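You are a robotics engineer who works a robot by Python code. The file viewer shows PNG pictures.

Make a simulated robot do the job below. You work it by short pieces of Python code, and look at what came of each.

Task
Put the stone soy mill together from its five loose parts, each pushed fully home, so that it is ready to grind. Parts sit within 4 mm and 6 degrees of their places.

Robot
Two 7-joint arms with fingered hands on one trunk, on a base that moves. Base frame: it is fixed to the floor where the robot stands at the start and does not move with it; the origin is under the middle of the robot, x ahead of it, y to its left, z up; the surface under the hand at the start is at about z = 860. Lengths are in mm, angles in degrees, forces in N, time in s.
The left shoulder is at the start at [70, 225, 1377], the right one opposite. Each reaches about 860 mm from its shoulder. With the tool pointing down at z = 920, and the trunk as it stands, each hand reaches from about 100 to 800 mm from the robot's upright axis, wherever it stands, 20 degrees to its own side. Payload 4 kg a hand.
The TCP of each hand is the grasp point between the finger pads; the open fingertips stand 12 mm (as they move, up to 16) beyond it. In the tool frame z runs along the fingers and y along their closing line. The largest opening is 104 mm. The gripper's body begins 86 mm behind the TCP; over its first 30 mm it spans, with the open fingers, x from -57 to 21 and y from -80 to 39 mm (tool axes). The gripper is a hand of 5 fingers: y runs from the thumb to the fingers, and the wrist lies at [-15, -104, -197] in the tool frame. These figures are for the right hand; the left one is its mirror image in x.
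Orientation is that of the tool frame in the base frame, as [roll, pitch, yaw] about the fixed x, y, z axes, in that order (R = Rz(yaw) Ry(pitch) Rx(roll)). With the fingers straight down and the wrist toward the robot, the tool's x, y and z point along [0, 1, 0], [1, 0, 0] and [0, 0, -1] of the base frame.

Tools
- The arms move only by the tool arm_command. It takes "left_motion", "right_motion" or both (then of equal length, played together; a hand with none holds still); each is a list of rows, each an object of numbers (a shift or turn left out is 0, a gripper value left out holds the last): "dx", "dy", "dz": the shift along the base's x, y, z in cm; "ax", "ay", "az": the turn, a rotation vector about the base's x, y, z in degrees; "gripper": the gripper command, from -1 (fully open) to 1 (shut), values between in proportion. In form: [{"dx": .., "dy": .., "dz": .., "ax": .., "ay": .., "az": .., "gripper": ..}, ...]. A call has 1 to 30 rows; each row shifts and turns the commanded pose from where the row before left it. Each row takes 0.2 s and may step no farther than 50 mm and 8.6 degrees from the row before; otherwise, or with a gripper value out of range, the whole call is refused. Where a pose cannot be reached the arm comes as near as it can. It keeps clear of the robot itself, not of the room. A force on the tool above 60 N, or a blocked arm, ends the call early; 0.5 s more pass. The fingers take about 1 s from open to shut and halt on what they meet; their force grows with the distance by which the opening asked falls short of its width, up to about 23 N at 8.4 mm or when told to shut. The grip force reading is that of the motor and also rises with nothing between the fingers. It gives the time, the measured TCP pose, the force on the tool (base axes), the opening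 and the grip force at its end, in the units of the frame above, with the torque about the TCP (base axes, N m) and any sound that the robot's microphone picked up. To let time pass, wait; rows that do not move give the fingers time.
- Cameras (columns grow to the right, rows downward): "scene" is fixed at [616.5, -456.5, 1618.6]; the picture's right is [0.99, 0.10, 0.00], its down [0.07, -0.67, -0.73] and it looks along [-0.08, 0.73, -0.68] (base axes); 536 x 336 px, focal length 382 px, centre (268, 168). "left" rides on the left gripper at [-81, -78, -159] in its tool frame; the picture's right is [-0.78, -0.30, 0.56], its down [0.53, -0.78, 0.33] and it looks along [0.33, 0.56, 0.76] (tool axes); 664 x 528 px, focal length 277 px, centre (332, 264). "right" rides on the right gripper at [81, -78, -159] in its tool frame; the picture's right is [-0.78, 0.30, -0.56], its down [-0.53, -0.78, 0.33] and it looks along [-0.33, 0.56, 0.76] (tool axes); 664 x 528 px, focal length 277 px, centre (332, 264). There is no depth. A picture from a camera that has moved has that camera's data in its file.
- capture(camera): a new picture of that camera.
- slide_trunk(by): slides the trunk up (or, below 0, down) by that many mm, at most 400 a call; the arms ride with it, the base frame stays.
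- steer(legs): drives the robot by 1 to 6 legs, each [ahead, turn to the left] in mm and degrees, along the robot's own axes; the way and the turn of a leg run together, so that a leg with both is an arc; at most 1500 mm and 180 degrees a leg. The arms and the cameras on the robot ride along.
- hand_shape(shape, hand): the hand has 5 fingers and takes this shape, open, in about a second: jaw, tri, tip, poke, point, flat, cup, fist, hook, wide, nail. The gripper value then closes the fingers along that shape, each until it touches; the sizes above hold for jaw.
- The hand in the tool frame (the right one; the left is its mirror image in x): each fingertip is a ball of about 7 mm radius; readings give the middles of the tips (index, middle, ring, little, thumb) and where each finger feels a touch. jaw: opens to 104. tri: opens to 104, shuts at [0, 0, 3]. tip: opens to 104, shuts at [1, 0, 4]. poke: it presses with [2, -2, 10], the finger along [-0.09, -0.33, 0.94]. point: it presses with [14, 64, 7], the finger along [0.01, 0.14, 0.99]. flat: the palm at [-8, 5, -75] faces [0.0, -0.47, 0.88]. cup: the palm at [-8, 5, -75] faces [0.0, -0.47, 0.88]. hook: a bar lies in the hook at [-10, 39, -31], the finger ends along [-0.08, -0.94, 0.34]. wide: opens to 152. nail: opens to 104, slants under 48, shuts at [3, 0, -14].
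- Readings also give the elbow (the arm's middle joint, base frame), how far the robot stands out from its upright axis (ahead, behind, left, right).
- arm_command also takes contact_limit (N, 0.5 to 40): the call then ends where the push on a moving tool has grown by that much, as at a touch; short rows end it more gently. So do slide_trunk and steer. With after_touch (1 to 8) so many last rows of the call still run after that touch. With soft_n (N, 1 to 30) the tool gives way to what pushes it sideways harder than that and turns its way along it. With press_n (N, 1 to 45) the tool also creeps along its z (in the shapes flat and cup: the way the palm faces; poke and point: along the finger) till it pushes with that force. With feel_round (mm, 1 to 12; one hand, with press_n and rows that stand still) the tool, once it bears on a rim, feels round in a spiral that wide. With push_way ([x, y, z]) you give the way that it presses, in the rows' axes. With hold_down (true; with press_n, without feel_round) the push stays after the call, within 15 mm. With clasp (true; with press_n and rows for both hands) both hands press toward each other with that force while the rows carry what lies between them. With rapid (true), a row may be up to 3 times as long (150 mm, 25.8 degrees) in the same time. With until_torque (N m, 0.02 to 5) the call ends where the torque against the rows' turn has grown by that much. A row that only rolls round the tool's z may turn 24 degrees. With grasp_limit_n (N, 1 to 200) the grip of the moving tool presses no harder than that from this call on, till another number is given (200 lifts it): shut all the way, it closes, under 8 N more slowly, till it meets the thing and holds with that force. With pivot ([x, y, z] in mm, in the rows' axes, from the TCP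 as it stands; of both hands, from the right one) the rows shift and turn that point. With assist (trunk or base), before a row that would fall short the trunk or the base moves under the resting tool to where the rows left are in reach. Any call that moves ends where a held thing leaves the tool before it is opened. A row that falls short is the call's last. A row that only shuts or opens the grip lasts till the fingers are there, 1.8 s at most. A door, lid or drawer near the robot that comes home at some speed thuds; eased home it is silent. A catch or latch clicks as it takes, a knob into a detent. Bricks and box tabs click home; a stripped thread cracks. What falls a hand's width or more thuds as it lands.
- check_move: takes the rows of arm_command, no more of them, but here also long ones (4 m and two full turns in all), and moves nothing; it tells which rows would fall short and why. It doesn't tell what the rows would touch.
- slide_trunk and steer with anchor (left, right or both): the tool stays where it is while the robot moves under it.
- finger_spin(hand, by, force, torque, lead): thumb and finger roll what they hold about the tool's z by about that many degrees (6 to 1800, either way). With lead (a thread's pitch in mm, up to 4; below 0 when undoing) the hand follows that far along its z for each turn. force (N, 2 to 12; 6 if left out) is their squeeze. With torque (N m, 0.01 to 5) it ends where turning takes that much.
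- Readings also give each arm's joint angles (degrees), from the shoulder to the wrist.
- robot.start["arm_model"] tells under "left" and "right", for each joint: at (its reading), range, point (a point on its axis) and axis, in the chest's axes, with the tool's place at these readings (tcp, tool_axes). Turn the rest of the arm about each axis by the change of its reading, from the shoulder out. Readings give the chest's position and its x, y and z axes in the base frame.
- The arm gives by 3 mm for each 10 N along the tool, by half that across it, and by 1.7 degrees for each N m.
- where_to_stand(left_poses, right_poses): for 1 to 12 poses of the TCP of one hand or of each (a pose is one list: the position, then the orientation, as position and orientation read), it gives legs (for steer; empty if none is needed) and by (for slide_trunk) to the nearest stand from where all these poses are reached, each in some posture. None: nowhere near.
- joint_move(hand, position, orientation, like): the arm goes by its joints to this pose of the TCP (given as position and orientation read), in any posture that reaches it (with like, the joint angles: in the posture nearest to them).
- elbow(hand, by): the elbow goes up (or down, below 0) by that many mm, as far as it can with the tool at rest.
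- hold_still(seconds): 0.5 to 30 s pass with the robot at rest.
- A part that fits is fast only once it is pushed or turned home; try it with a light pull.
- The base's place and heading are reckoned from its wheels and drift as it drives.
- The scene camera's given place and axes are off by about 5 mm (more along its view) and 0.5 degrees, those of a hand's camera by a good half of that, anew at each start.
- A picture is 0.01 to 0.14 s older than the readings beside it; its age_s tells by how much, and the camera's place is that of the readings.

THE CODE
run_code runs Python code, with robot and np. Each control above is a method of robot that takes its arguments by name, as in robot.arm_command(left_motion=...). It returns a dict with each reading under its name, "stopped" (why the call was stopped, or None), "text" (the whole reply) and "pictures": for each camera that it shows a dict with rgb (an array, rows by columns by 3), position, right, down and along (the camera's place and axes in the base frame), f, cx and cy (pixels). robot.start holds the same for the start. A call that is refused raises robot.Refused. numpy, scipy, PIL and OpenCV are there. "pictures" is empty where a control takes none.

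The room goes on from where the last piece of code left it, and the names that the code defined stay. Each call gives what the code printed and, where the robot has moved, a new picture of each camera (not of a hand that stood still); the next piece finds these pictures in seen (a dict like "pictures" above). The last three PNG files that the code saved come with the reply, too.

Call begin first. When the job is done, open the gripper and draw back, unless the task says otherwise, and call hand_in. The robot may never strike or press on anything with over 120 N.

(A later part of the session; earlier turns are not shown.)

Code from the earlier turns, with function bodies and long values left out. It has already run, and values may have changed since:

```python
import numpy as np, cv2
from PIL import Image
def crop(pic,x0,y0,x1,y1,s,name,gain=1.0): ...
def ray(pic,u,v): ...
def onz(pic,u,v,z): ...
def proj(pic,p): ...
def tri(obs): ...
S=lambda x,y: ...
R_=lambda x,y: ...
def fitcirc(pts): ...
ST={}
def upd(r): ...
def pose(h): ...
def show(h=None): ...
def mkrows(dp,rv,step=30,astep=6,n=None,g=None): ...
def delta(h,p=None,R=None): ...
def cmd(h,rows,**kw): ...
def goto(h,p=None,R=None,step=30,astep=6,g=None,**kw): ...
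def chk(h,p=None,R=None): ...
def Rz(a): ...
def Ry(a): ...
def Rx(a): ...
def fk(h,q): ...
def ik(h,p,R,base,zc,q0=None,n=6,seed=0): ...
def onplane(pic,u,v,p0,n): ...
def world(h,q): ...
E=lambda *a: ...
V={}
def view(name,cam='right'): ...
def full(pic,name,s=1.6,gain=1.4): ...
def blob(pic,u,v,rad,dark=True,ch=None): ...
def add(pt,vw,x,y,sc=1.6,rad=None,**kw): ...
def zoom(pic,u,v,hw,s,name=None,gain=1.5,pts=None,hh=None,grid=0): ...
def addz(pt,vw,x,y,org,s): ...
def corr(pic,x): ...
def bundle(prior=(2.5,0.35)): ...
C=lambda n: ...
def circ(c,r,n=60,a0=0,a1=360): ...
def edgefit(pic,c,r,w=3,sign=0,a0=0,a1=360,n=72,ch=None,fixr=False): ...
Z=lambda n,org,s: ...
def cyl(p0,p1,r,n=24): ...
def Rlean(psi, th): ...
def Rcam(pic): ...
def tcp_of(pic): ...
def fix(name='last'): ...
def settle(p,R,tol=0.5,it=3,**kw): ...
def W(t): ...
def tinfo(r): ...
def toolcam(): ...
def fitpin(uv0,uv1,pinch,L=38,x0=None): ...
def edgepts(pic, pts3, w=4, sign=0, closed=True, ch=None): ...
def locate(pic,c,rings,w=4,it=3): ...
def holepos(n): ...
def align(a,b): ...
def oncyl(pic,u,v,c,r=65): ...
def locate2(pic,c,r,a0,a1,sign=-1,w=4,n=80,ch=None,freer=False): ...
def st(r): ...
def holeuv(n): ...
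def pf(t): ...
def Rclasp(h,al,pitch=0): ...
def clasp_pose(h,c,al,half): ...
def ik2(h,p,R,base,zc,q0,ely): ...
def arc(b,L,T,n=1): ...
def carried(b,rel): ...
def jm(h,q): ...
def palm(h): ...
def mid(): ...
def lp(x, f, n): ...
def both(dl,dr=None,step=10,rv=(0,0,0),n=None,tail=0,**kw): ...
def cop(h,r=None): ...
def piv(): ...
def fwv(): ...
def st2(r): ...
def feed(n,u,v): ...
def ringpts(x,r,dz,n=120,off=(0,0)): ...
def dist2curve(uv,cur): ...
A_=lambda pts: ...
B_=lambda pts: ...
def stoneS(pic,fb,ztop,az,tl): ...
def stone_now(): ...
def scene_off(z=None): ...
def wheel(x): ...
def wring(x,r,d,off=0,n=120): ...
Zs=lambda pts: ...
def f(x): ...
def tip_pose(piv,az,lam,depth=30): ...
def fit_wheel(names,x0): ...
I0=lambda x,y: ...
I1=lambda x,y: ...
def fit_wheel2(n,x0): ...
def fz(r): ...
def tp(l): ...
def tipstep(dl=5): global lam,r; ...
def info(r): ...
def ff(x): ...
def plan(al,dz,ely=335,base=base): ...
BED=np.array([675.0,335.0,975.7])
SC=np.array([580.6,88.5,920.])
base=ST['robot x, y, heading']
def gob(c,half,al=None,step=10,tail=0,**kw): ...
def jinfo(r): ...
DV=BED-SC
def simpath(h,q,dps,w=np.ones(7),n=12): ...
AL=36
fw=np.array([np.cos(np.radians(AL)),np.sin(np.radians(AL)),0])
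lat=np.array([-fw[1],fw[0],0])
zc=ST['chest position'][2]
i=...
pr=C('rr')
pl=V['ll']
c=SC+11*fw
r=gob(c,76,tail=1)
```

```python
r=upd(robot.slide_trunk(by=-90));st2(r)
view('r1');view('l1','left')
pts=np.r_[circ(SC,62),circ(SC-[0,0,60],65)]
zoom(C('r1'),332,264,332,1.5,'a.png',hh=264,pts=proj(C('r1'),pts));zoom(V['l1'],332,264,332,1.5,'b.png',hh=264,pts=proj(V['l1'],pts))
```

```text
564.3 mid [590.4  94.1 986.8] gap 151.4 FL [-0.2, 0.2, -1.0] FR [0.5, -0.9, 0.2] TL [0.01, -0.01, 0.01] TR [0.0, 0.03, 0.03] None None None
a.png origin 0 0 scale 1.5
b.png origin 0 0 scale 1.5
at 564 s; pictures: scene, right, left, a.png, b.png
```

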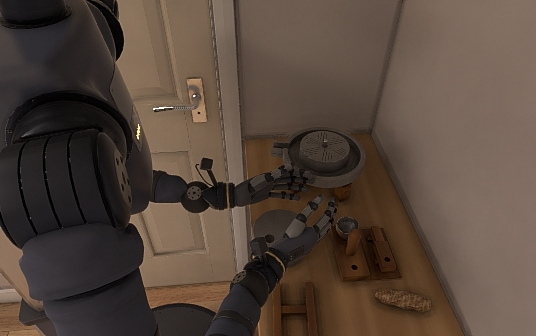

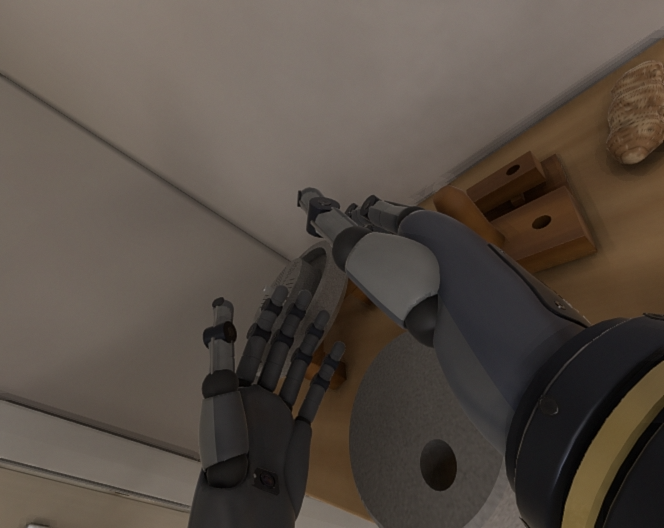

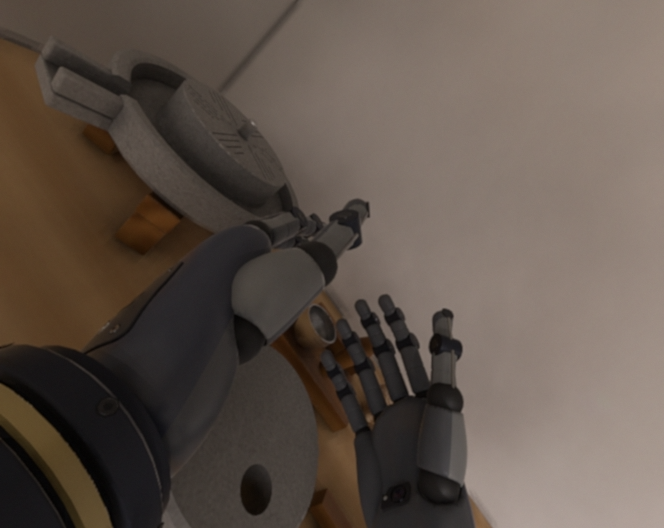

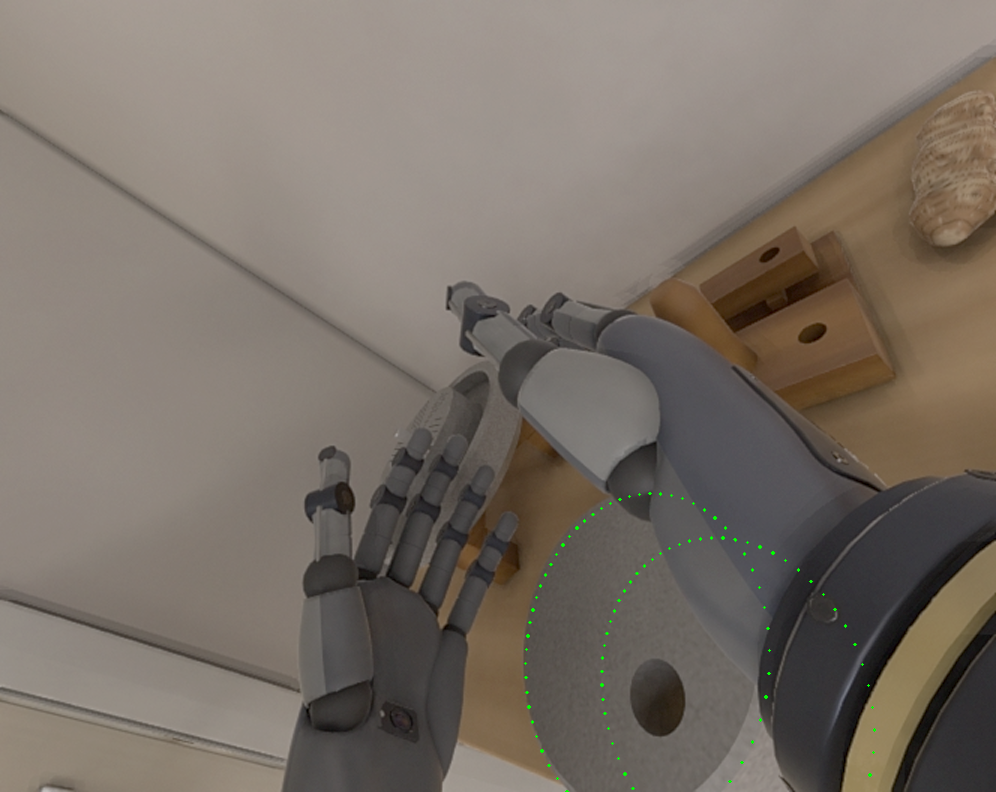

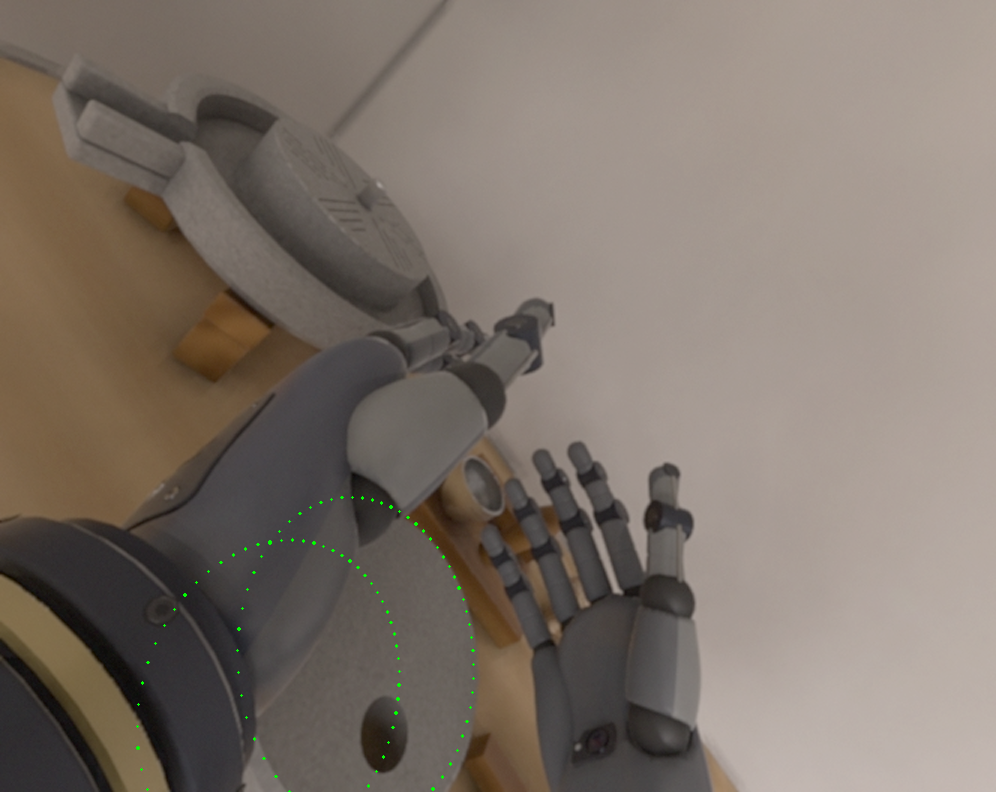

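```python
r=upd(robot.slide_trunk(by=-45,contact_limit=4));st2(r)
if not r['stopped']:
    r=upd(robot.slide_trunk(by=-15,contact_limit=3));st2(r)
r=upd(robot.hold_still(seconds=0.5));st2(r);jinfo(r)
print(palm('left'),palm('right'))
```

```text
567.7 mid [590.2  93.5 941.1] gap 150.3 FL [-1.0, 0.3, -0.7] FR [0.6, -0.2, -0.3] TL [0.01, 0.0, 0.0] TR [0.01, -0.02, 0.03] None None None
569.3 mid [589.6  94.6 925.9] gap 151.0 FL [0.0, 0.6, 0.4] FR [-0.5, -0.4, -0.4] TL [-0.01, 0.0, 0.0] TR [-0.01, 0.01, -0.05] None None None
569.8 mid [589.7  94.6 926. ] gap 150.8 FL [0.33, -0.02, 0.19] FR [-0.18, -0.12, 0.33] TL [-0.03, -0.01, -0.01] TR [-0.02, 0.01, 0.0] None None None
  L [-25.8, 4.0, -30.0, 105.3, 53.9, 19.1, 27.9] [ 85.9 144.7 992.3] wall 280 R [2.2, 38.8, -58.3, 105.4, 74.7, 26.1, 40.5] [490.5, -394.0, 1024.5] chest 1293.4
[545.82138994 155.87694909 925.97522666] [633.63922888  33.2922351  926.07454496]
at 570 s; pictures: scene, right, left
```

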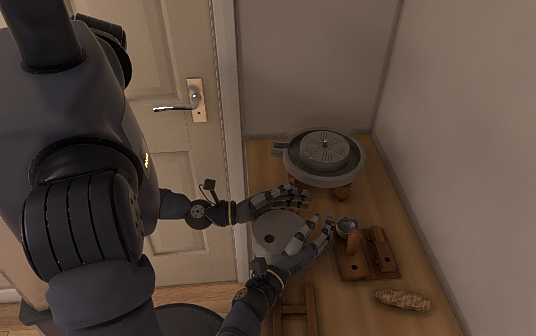

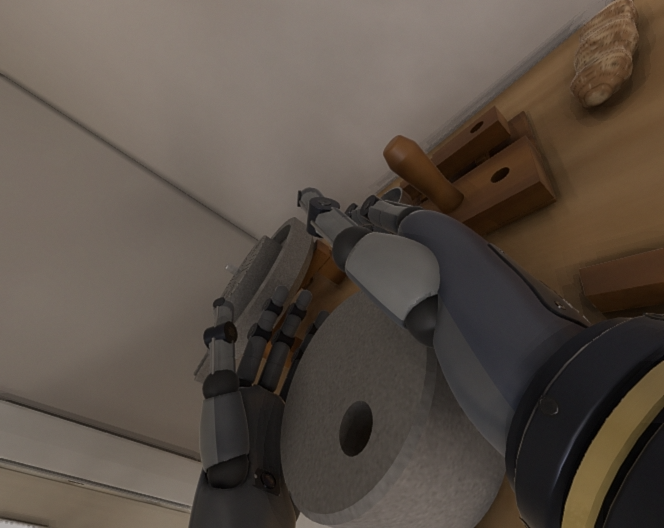

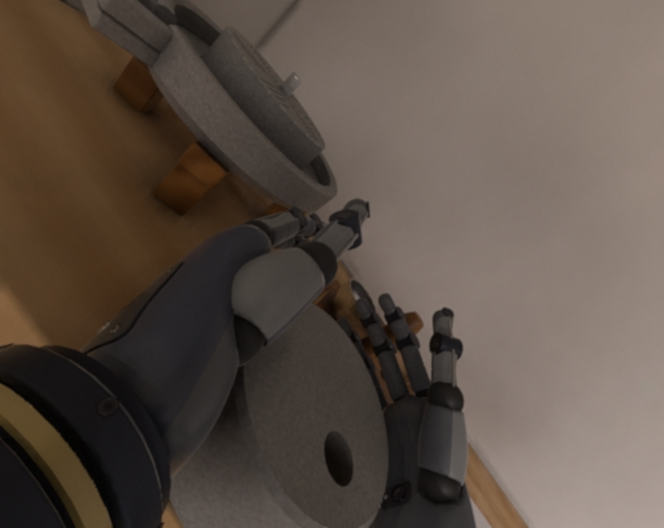

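```python
r=both(-7*lat,7*lat,step=4,tail=2);st2(r)
r=both(np.array([0,0,-3.]),step=1,tail=2,contact_limit=2);st2(r)
r=cmd('right',mkrows(12*lat,[0,0,0],n=12),contact_limit=2);st2(r)
r=cmd('left',mkrows(-12*lat,[0,0,0],n=12),contact_limit=2);st2(r)
r=upd(robot.hold_still(seconds=0.5));st2(r);print(palm('left'),palm('right'))
```

```text
570.7 mid [590.   95.3 925.6] gap 136.5 FL [-0.24, -0.13, 0.51] FR [-0.2, -0.01, -0.2] TL [-0.01, 0.03, 0.01] TR [0.03, 0.0, -0.02] None None None
571.9 mid [591.7  95.4 923.5] gap 138.1 FL [-0.46, 0.03, -0.14] FR [-0.61, -0.41, -0.24] TL [0.0, 0.01, -0.01] TR [0.0, 0.03, 0.0] None None None
574.1 mid [589.6  97.4 922.9] gap 132.1 FL [-0.3, 0.6, 1.7] FR [0.5, -0.5, -0.3] TL [0.02, 0.0, -0.03] TR [-0.05, 0.0, 0.01] None None stopped in row 9 (right hand): the force on the tool changed by as much as was asked; the commanded pose now lies on the row's line, as far along as the tool got
576.8 mid [590.9  94.3 923.3] gap 125.5 FL [-0.5, 0.8, 0.1] FR [0.4, -0.6, 0.6] TL [0.06, 0.02, -0.04] TR [-0.04, -0.02, 0.02] None None stopped in row 11 (left hand): the force on the tool changed by as much as was asked; the commanded pose now lies on the row's line, as far along as the tool got
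577.3 mid [590.9  94.2 923.2] gap 125.6 FL [-0.95, 1.0, -0.18] FR [0.02, -0.63, 0.37] TL [0.05, 0.03, -0.06] TR [0.0, -0.03, 0.01] None None None
[554.47269464 145.30542158 924.3667593 ] [627.37434402  43.10734682 922.1       ]
at 577 s; pictures: scene, right, left
```

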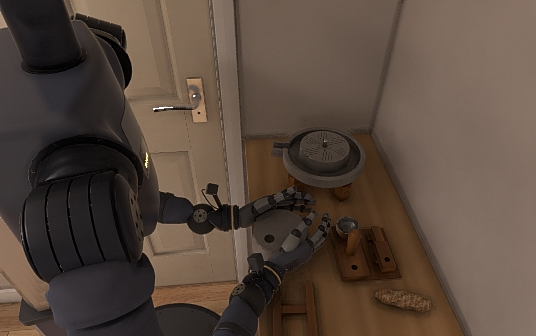

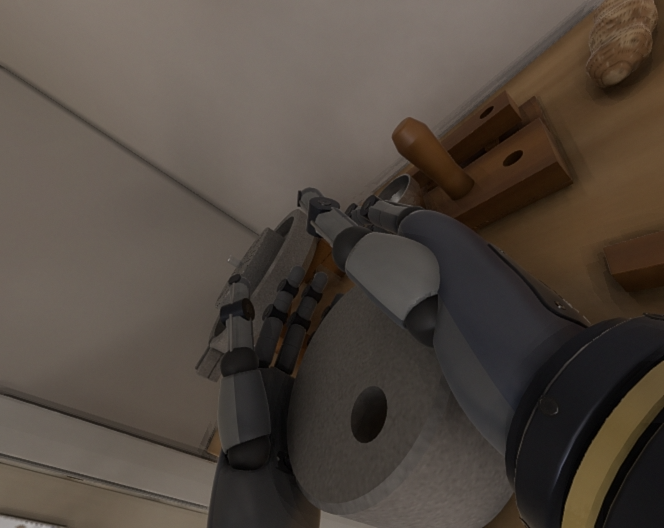

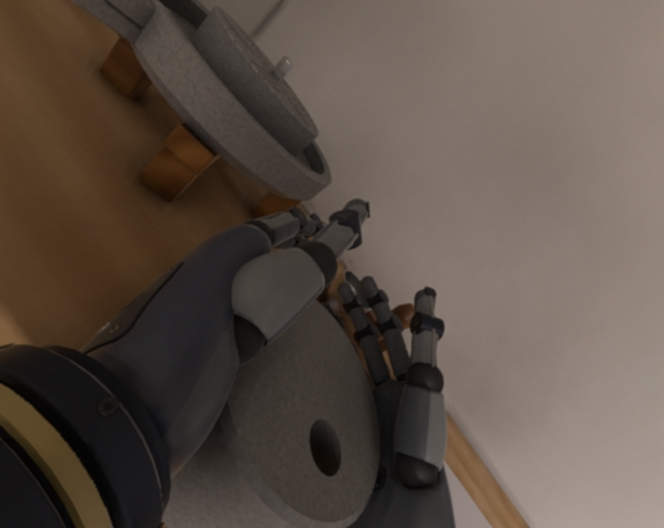

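```python
def st3(r):
    FL=np.array(r.get('left_mean force',r['left_contact_force']));FR=np.array(r.get('right_mean force',r['right_contact_force']))
    B=np.array([fw,lat,[0,0,1]])
    print(r['time_s'],'mid',mid().round(1),'gap',np.linalg.norm(palm('left')-palm('right')).round(1),'FL',(B@FL).round(1),'FR',(B@FR).round(1),'sum',(B@(FL+FR)).round(1),'T',(B@np.array(r['left_ft_torque'])).round(2),(B@np.array(r['right_ft_torque'])).round(2),r['stopped'])
SQ=0
for d_ in [5,5,5,5,4,4]:
    r=both(-d_*lat,d_*lat,step=2,tail=2);SQ+=d_;st3(r)
    if r['stopped'] or abs(np.array(r['left_mean force'])@lat)>36:break
print(SQ,r.get('left_touch'),r.get('right_touch'),r['left_fingertips'],r['right_fingertips']);jinfo(r)
```

```text
578.4 mid [590.8  93.5 923.4] gap 121.2 FL [-2.2  8.6 -0.3] FR [-0.3 -7.4  0.6] sum [-2.5  1.2  0.3] T [ 0.24  0.04 -0.25] [-0.3   0.06  0.26] None
579.5 mid [590.6  93.9 923.4] gap 117.7 FL [-1.6 16.5  0.4] FR [ -0.7 -16.   -0.6] sum [-2.4  0.4 -0.2] T [ 0.61  0.13 -0.54] [-0.46  0.04  0.61] None
580.6 mid [591.2  94.7 923.2] gap 116.8 FL [-3.1 25.4  1. ] FR [ -0.7 -23.8  -0.9] sum [-3.8  1.6  0. ] T [ 0.83  0.16 -0.76] [-0.62 -0.04  0.91] None
581.7 mid [590.3  95.1 922.7] gap 117.7 FL [-2.9 34.4 -0.1] FR [ -1.  -31.9  -2.4] sum [-3.9  2.5 -2.5] T [ 1.05  0.13 -1.1 ] [-0.75 -0.03  1.12] None
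582.6 mid [591.   95.1 922.7] gap 117.7 FL [-3.3 42.2  0.8] FR [ -1.4 -39.5  -2.2] sum [-4.8  2.7 -1.4] T [ 1.17  0.18 -1.32] [-0.9   0.04  1.3 ] None
24 None None [[-15.2, 71.9, -4.3], [8.7, 79.9, 2.0], [34.8, 72.8, -5.1], [58.3, 54.4, -20.1], [-53.9, 40.2, -35.6]] [[15.4, 72.7, -5.5], [-9.9, 80.3, 1.1], [-35.0, 72.0, -5.1], [-59.0, 54.5, -20.0], [54.2, 41.0, -35.2]]
  L [-25.1, 1.2, -29.8, 103.6, 53.0, 16.8, 24.6] [ 96.9 131.4 987.2] wall 295 R [1.7, 36.4, -57.8, 104.8, 75.3, 23.7, 36.0] [486.7, -379.4, 1018.5] chest 1292.2
at 583 s; pictures: scene, right, left
```

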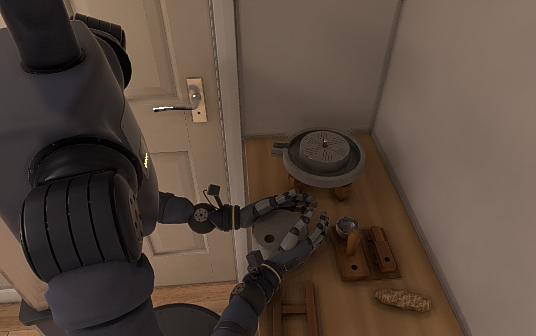

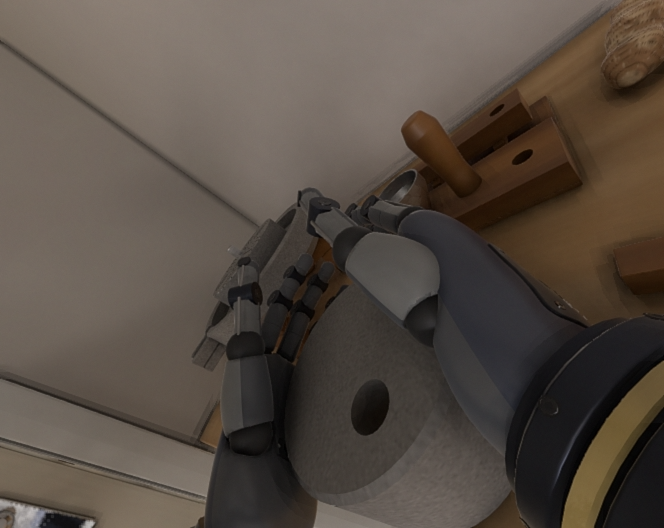

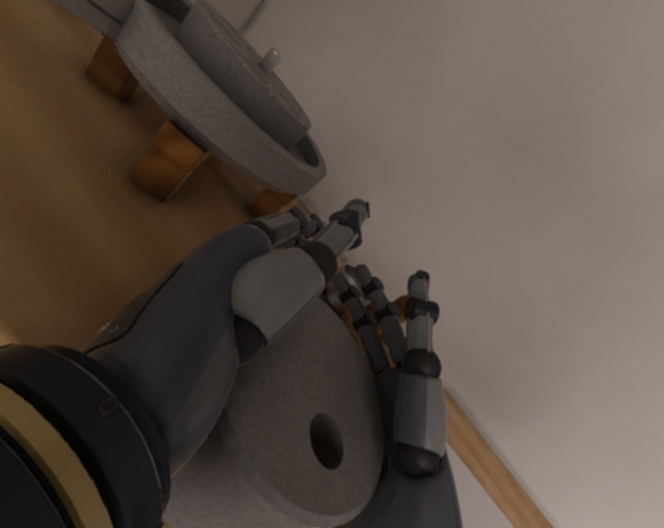

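```python
view('r_g0');view('l_g0','left');M0=mid()
r=upd(robot.slide_trunk(by=15));st3(r)
r=upd(robot.hold_still(seconds=1));st3(r)
view('r_g1');view('l_g1','left')
r=upd(robot.hold_still(seconds=3));st3(r)
view('r_g2');view('l_g2','left')
def sbs(names,u,v,hw,s,name,gain=1.6):
    ims=[zoom(V[n],u,v,hw,s,None,gain) for n in names];w,h=ims[0].size
    o=Image.new('RGB',(w*len(ims),h))
    for i,im in enumerate(ims):o.paste(im,(i*w,0))
    o.save(name)
sbs(['r_g0','r_g1','r_g2'],390,400,125,2,'a.png');sbs(['l_g0','l_g1','l_g2'],290,400,125,2,'b.png')
```

```text
583.5 mid [593.7  95.3 933.7] gap 115.5 FL [  0.8  41.7 -10.4] FR [  0.2 -39.3  -8.9] sum [  1.    2.4 -19.3] T [ 0.57 -0.36 -1.56] [-0.52 -0.33  1.48] None
584.6 mid [593.7  95.5 933.6] gap 115.5 FL [  0.8  40.8 -10.1] FR [ -0.4 -41.1  -9.4] sum [  0.4  -0.2 -19.5] T [ 0.53 -0.36 -1.53] [-0.58 -0.33  1.43] None
587.6 mid [593.8  95.6 933.5] gap 115.5 FL [  0.4  40.8 -10.1] FR [ -0.3 -40.9  -9.3] sum [  0.1  -0.1 -19.4] T [ 0.54 -0.34 -1.61] [-0.55 -0.35  1.43] None
at 588 s; pictures: scene, right, left, a.png, b.png
```

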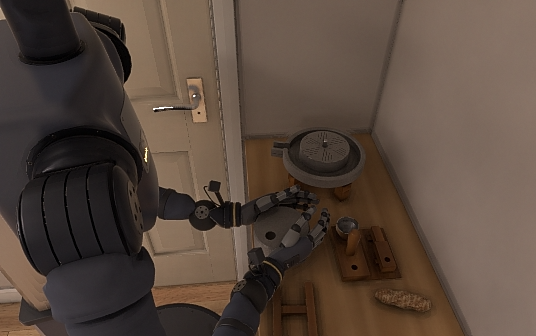

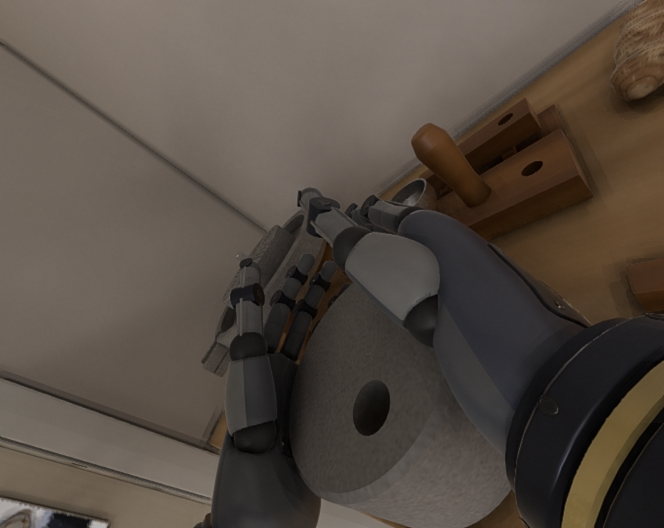

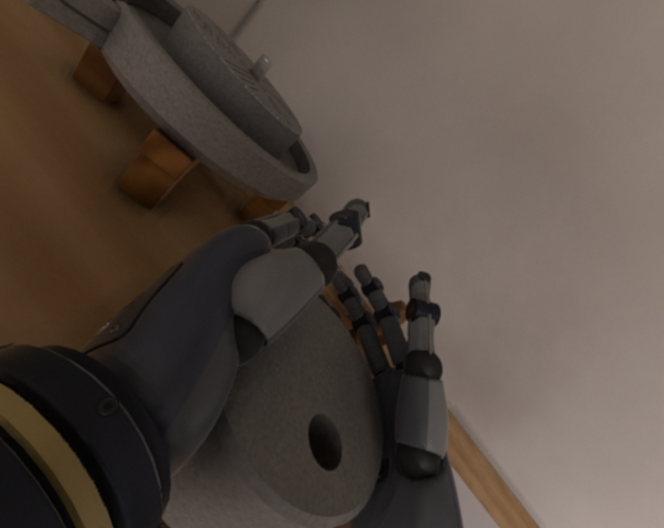

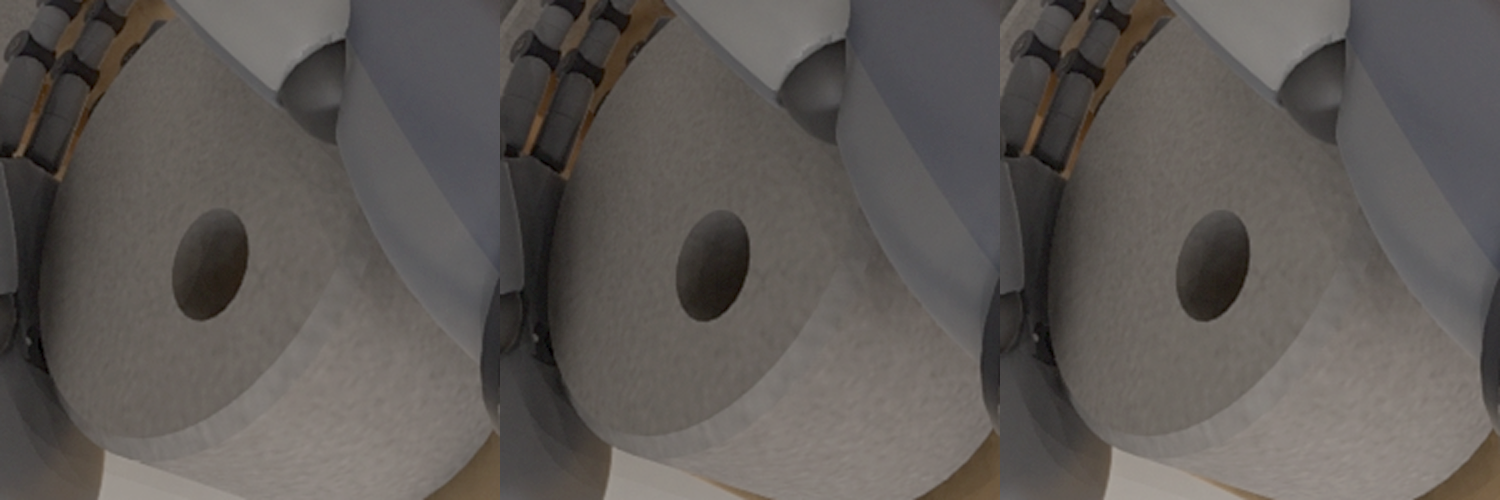

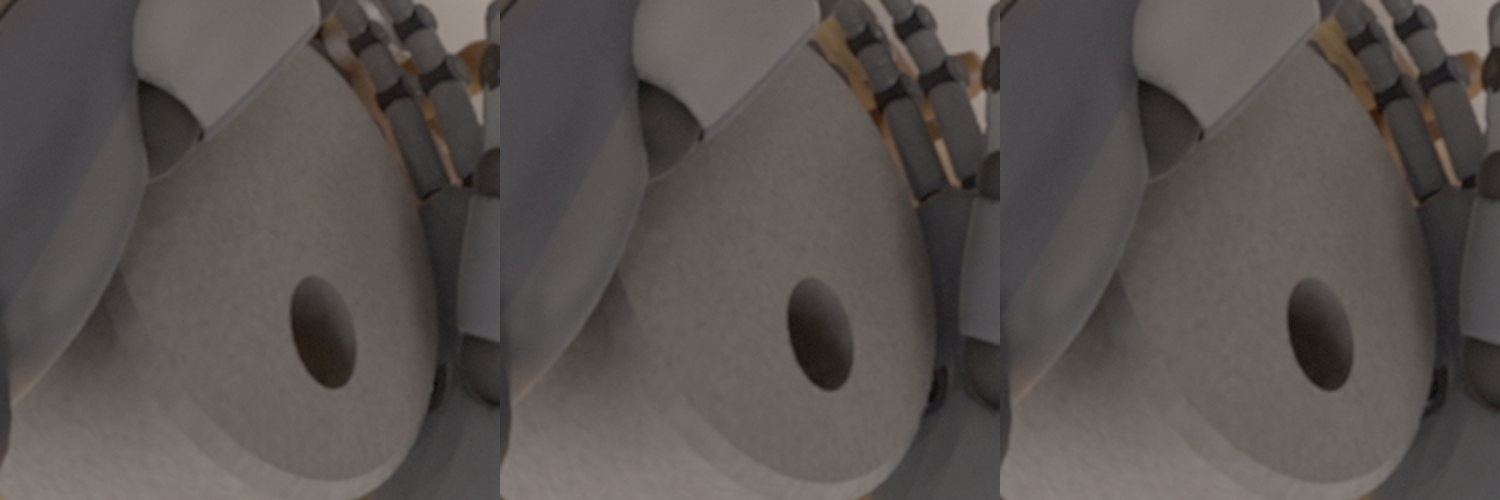

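```python
r=both(np.array([2,5,0.]),step=2.7,tail=2);st3(r);jinfo(r)
r=both(np.array([2,5,0.]),step=2.7,tail=2);st3(r);jinfo(r)
print(r['trunk travel left (down, up)'])
```

```text
588.5 mid [595.8 100.3 933.1] gap 117.9 FL [  0.4  39.9 -10.4] FR [ -0.2 -40.5  -9.2] sum [  0.3  -0.6 -19.7] T [ 0.54 -0.42 -1.56] [-0.57 -0.33  1.42] None
  L [-23.2, 3.1, -30.6, 102.6, 53.1, 17.9, 27.3] [104.2 148.4 993.5] wall 280 R [2.6, 35.9, -58.4, 104.1, 74.6, 23.8, 37.3] [490.2, -375.5, 1027.5] chest 1305.0
589.5 mid [598.1 104.8 933.6] gap 115.8 FL [  0.4  41.2 -10.7] FR [ -0.3 -40.7  -9.1] sum [  0.1   0.5 -19.8] T [ 0.51 -0.38 -1.55] [-0.52 -0.29  1.38] None
  L [-23.0, 3.2, -30.0, 102.9, 53.5, 17.3, 27.2] [105.8 149.2 995.7] wall 279 R [3.0, 35.2, -58.1, 103.6, 75.0, 23.2, 36.9] [490.7, -374.7, 1028.1] chest 1305.0
[-803.0, 137.0]
at 589 s; pictures: scene, right, left
```

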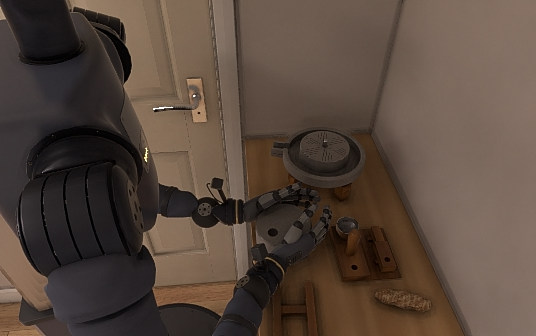

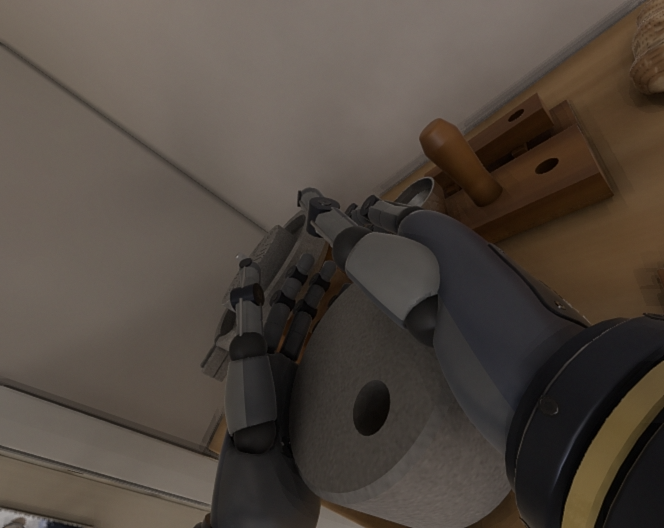

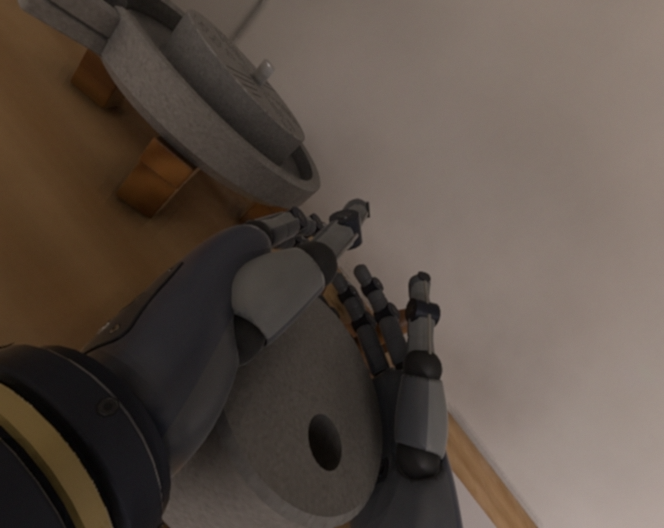

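```python
def ok(r):
    FL=np.array(r.get('left_mean force',r['left_contact_force']));FR=np.array(r.get('right_mean force',r['right_contact_force']))
    return (not r['stopped']) and 31<FL@lat<50 and -50<FR@lat<-31 and (FL+FR)[2]<-16
for dz in [45,45,40]:
    r=upd(robot.slide_trunk(by=dz));st3(r)
    if not ok(r):break
if ok(r):
    r=both(np.array([0,0,9.]),step=3,tail=2);st3(r);jinfo(r)
view('r_g3');view('l_g3','left')
sbs(['r_g2','r_g3'],390,400,125,2,'a.png')
```

```text
590.6 mid [598.2 105.1 977.3] gap 117.1 FL [  0.8  38.5 -10.7] FR [ -1.1 -39.  -10.5] sum [ -0.4  -0.5 -21.2] T [ 0.45 -0.39 -1.55] [-0.54 -0.35  1.45] None
591.8 mid [ 598.   104.6 1022.9] gap 117.5 FL [  0.8  40.1 -10.6] FR [  0.6 -40.   -7.8] sum [  1.4   0.1 -18.4] T [ 0.5  -0.43 -1.58] [-0.53 -0.32  1.43] None
592.9 mid [ 598.5  105.6 1063. ] gap 115.9 FL [ 0.7 39.7 -9.4] FR [  0.6 -39.9  -8.7] sum [  1.2  -0.2 -18.1] T [ 0.48 -0.41 -1.56] [-0.51 -0.35  1.41] None
594.0 mid [ 597.5  105.7 1072.9] gap 116.4 FL [ 0.7 41.3 -9.6] FR [ -0.2 -41.1  -8.8] sum [  0.6   0.2 -18.4] T [ 0.47 -0.39 -1.57] [-0.52 -0.35  1.46] None
  L [-23.3, 3.2, -30.0, 104.2, 56.3, 16.6, 24.2] [ 101.7  147.3 1129. ] wall 280 R [2.4, 35.1, -57.0, 104.9, 76.9, 22.1, 34.5] [486.7, -375.1, 1158.9] chest 1436.9
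at 594 s; pictures: scene, right, left, a.png
```

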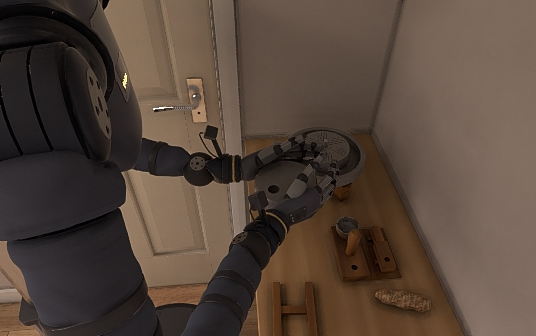

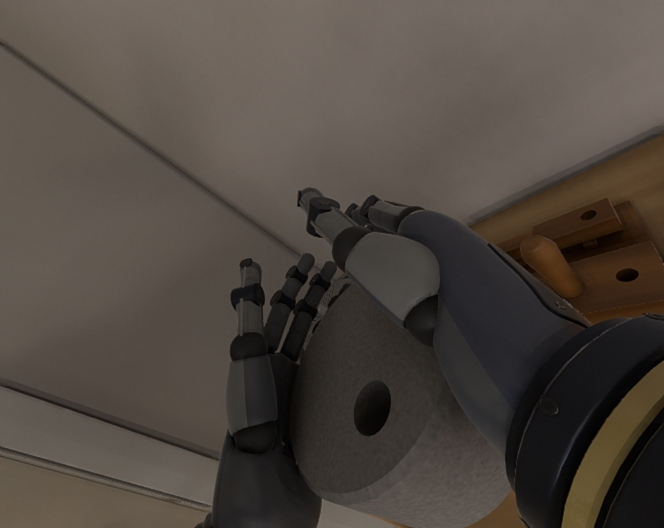

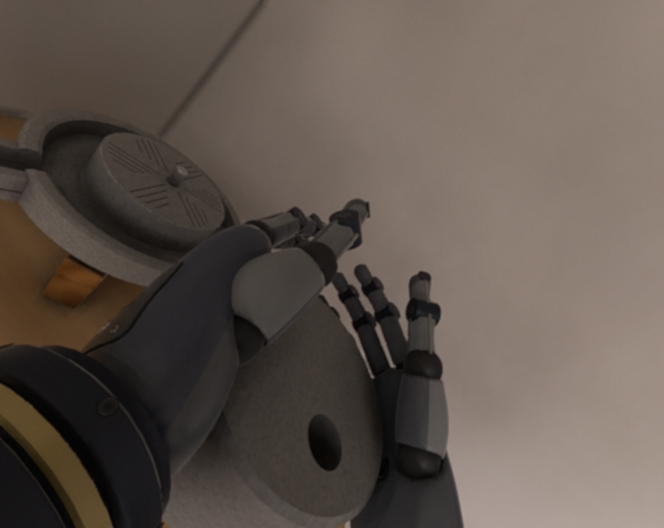

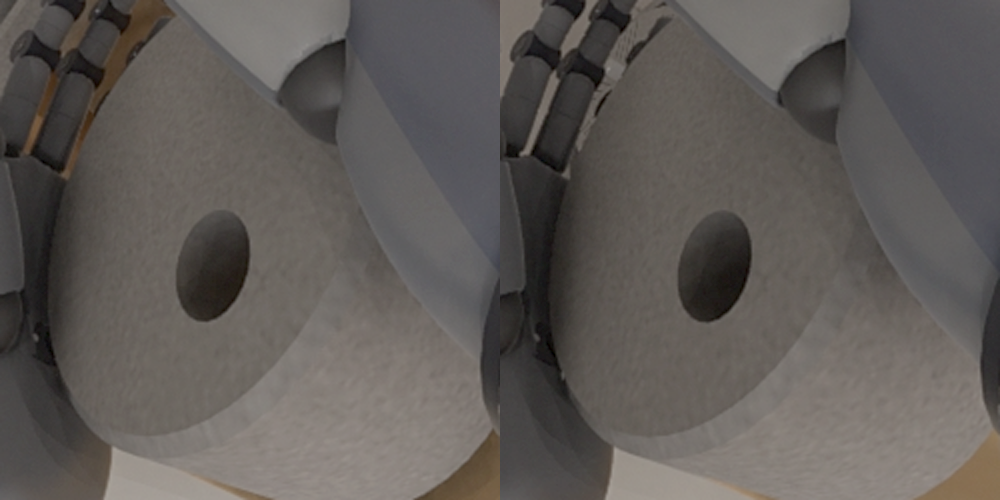

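```python
print(M0)
OFF=M0-SC
TG=BED+OFF;D2=TG-mid();D2[2]=0;print(D2)
for i in range(4):
    r=both(D2/8,step=4,tail=2);st3(r);jinfo(r)
    if not ok(r):break
view('r_g4');view('l_g4','left')
stone=mid()-OFF
full(V['l_g4'],'a.png')
```

```text
[591.01042767  95.10435935 922.74842879]
[ 87.87596479 235.8900126    0.        ]
596.2 mid [ 608.8  135.4 1074.2] gap 116.6 FL [  0.6  39.7 -10.6] FR [ -0.1 -40.   -8.9] sum [  0.5  -0.3 -19.4] T [ 0.5  -0.39 -1.54] [-0.5  -0.28  1.42] None
  L [-20.8, 4.6, -26.9, 104.0, 58.1, 13.8, 25.4] [ 109.7  157.7 1121.9] wall 272 R [4.5, 30.0, -55.6, 101.5, 79.4, 19.2, 31.1] [488.6, -349.7, 1145.8] chest 1436.9
598.3 mid [ 620.   165.2 1073.2] gap 116.6 FL [  0.7  39.8 -10.6] FR [ -0.  -39.3  -9.1] sum [  0.7   0.5 -19.7] T [ 0.46 -0.42 -1.56] [-0.54 -0.28  1.38] None
  L [-18.1, 6.2, -24.1, 103.2, 59.9, 11.2, 26.9] [ 121.5  176.6 1119.9] wall 255 R [6.9, 25.0, -54.7, 97.4, 81.3, 16.9, 28.3] [488.6, -317.3, 1133.5] chest 1436.9
600.5 mid [ 630.9  193.3 1074. ] gap 116.6 FL [  0.3  37.3 -10.8] FR [ -0.7 -37.1  -8.8] sum [ -0.4   0.2 -19.6] T [ 0.51 -0.39 -1.48] [-0.47 -0.36  1.42] None
  L [-15.2, 8.2, -22.0, 101.9, 61.6, 9.6, 28.8] [ 130.7  195.3 1115.8] wall 239 R [9.7, 20.3, -54.2, 92.6, 82.3, 15.3, 27.0] [494.2, -286.4, 1130.2] chest 1436.9
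602.8 mid [ 642.8  223.7 1073.1] gap 117.1 FL [ -0.   36.2 -10.8] FR [  0.4 -36.6  -8.6] sum [  0.4  -0.4 -19.4] T [ 0.41 -0.39 -1.45] [-0.47 -0.32  1.31] None
  L [-11.7, 10.8, -20.8, 99.7, 63.2, 8.6, 31.3] [ 141.7  216.8 1118.7] wall 219 R [13.2, 16.2, -54.8, 87.5, 83.3, 14.9, 26.3] [502.9, -256.9, 1128.7] chest 1437.4
at 603 s; pictures: scene, right, left, a.png
```

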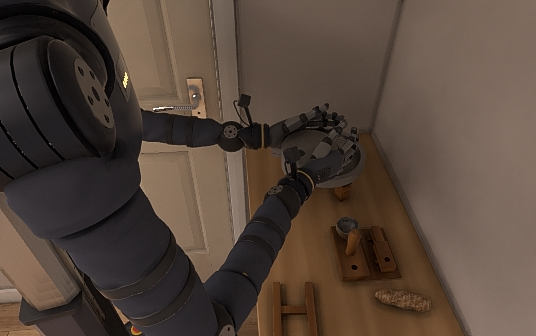

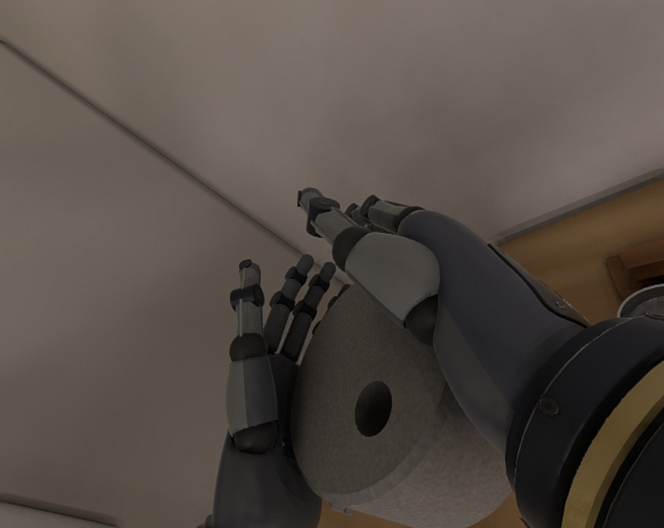

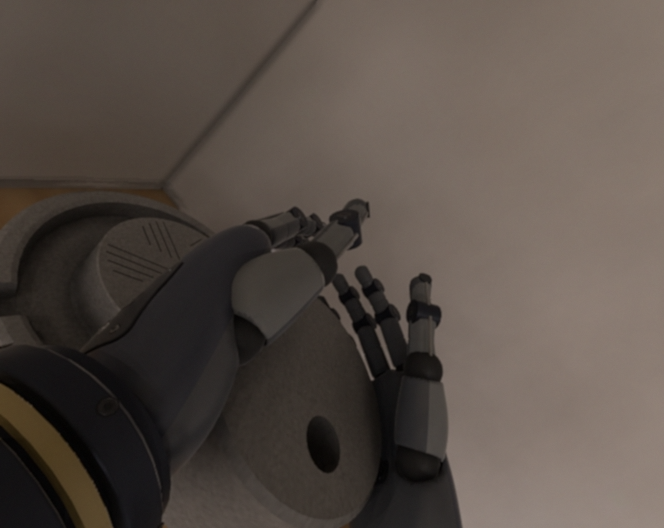

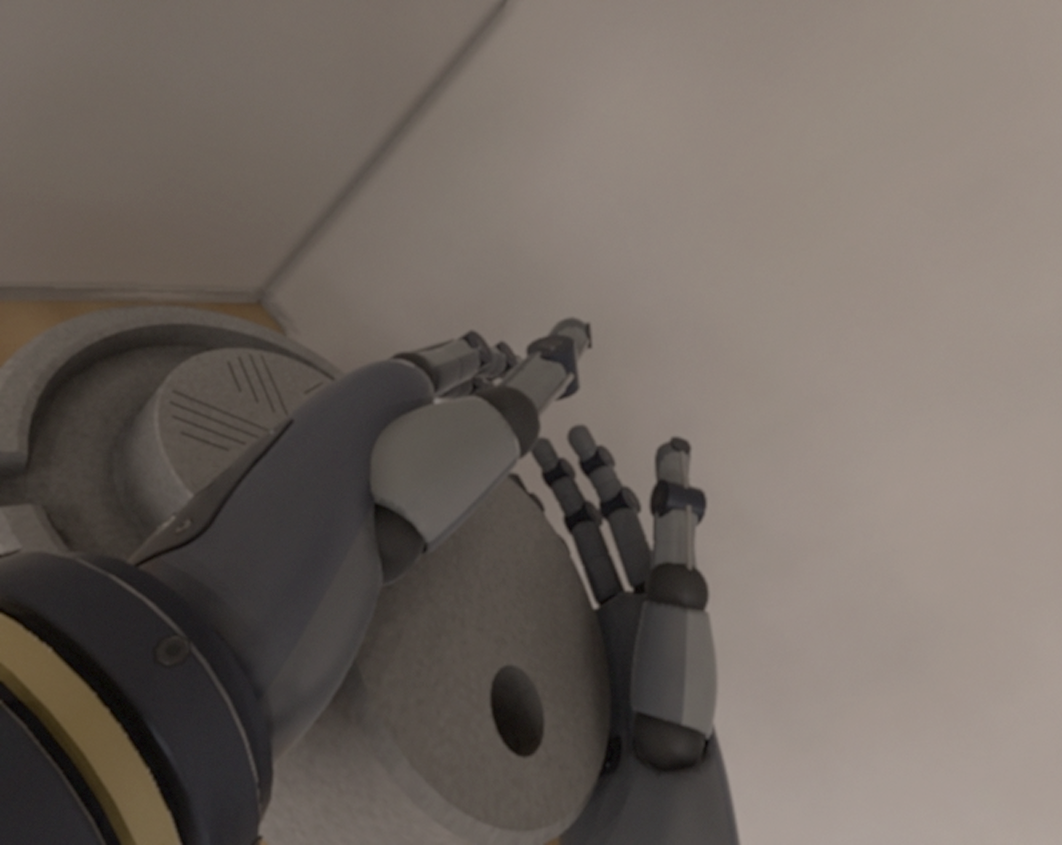

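```python
r=both(-2*lat,2*lat,step=1,tail=2);SQ+=2;st3(r)
for i in range(4):
    if not ok(r):break
    r=both(D2/8,step=4,tail=2);st3(r);jinfo(r)
    e=np.array(r['left_elbow'])
    if 406.7-(-0.182*e[0]+0.983*e[1])<100:break
    if ok(r) and np.array(r['left_mean force'])@lat<36.5:
        r=both(-1.5*lat,1.5*lat,step=1,tail=2);SQ+=1.5;st3(r)
view('r_g5');view('l_g5','left')
full(V['l_g5'],'a.png');full(V['r_g5'],'b.png')
```

```text
603.7 mid [ 643.2  223.5 1072.9] gap 115.8 FL [  0.   40.1 -10.8] FR [ -0.5 -40.7  -8.9] sum [ -0.5  -0.6 -19.7] T [ 0.55 -0.4  -1.61] [-0.55 -0.34  1.5 ] None
605.8 mid [ 655.3  252.9 1072.6] gap 117.1 FL [ -0.6  39.9 -11.3] FR [  1.1 -39.9  -7.9] sum [  0.5  -0.  -19.2] T [ 0.54 -0.47 -1.56] [-0.47 -0.35  1.46] None
  L [-8.3, 13.8, -20.2, 97.4, 64.6, 7.9, 33.8] [ 152.   243.7 1117.3] wall 195 R [17.3, 12.1, -56.3, 81.1, 81.6, 15.3, 29.2] [514.2, -228.9, 1128.5] chest 1437.8
608.0 mid [ 665.5  282.1 1072.1] gap 116.9 FL [ -0.5  39.6 -10.8] FR [  0.6 -39.2  -8.4] sum [  0.2   0.4 -19.2] T [ 0.53 -0.42 -1.51] [-0.47 -0.32  1.45] None
  L [-4.5, 17.5, -21.0, 94.5, 65.9, 8.5, 37.4] [ 168.5  268.8 1120.5] wall 173 R [21.8, 8.2, -58.2, 74.2, 79.5, 16.2, 33.3] [526.6, -196.3, 1136.8] chest 1437.8
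610.1 mid [ 675.8  312.5 1071.3] gap 116.2 FL [ -0.9  38.1 -11.1] FR [  0.9 -37.7  -8.2] sum [  0.    0.4 -19.3] T [ 0.51 -0.44 -1.49] [-0.46 -0.33  1.45] None
  L [-0.2, 21.9, -23.3, 91.0, 66.7, 10.0, 42.3] [ 177.4  300.5 1126.6] wall 144 R [26.4, 4.1, -60.5, 66.7, 77.3, 17.6, 38.1] [539.0, -164.2, 1145.8] chest 1438.2
612.3 mid [ 687.6  341.1 1070.7] gap 117.6 FL [ -0.7  35.4 -10.6] FR [  1.2 -35.3  -8.6] sum [  0.4   0.1 -19.2] T [ 0.47 -0.39 -1.4 ] [-0.4  -0.34  1.36] None
  L [4.7, 26.2, -26.9, 86.8, 66.7, 12.2, 48.3] [ 190.9  329.2 1139.2] wall 118 R [34.7, 0.9, -70.1, 57.2, 81.7, 23.3, 44.0] [563.4, -129.4, 1171.9] chest 1438.7
613.1 mid [ 687.8  341.5 1070.5] gap 115.9 FL [ -1.2  37.9 -10.8] FR [  0.5 -37.8  -8.9] sum [ -0.7   0.1 -19.7] T [ 0.53 -0.4  -1.47] [-0.43 -0.32  1.45] None
at 613 s; pictures: scene, right, left, a.png, b.png
```

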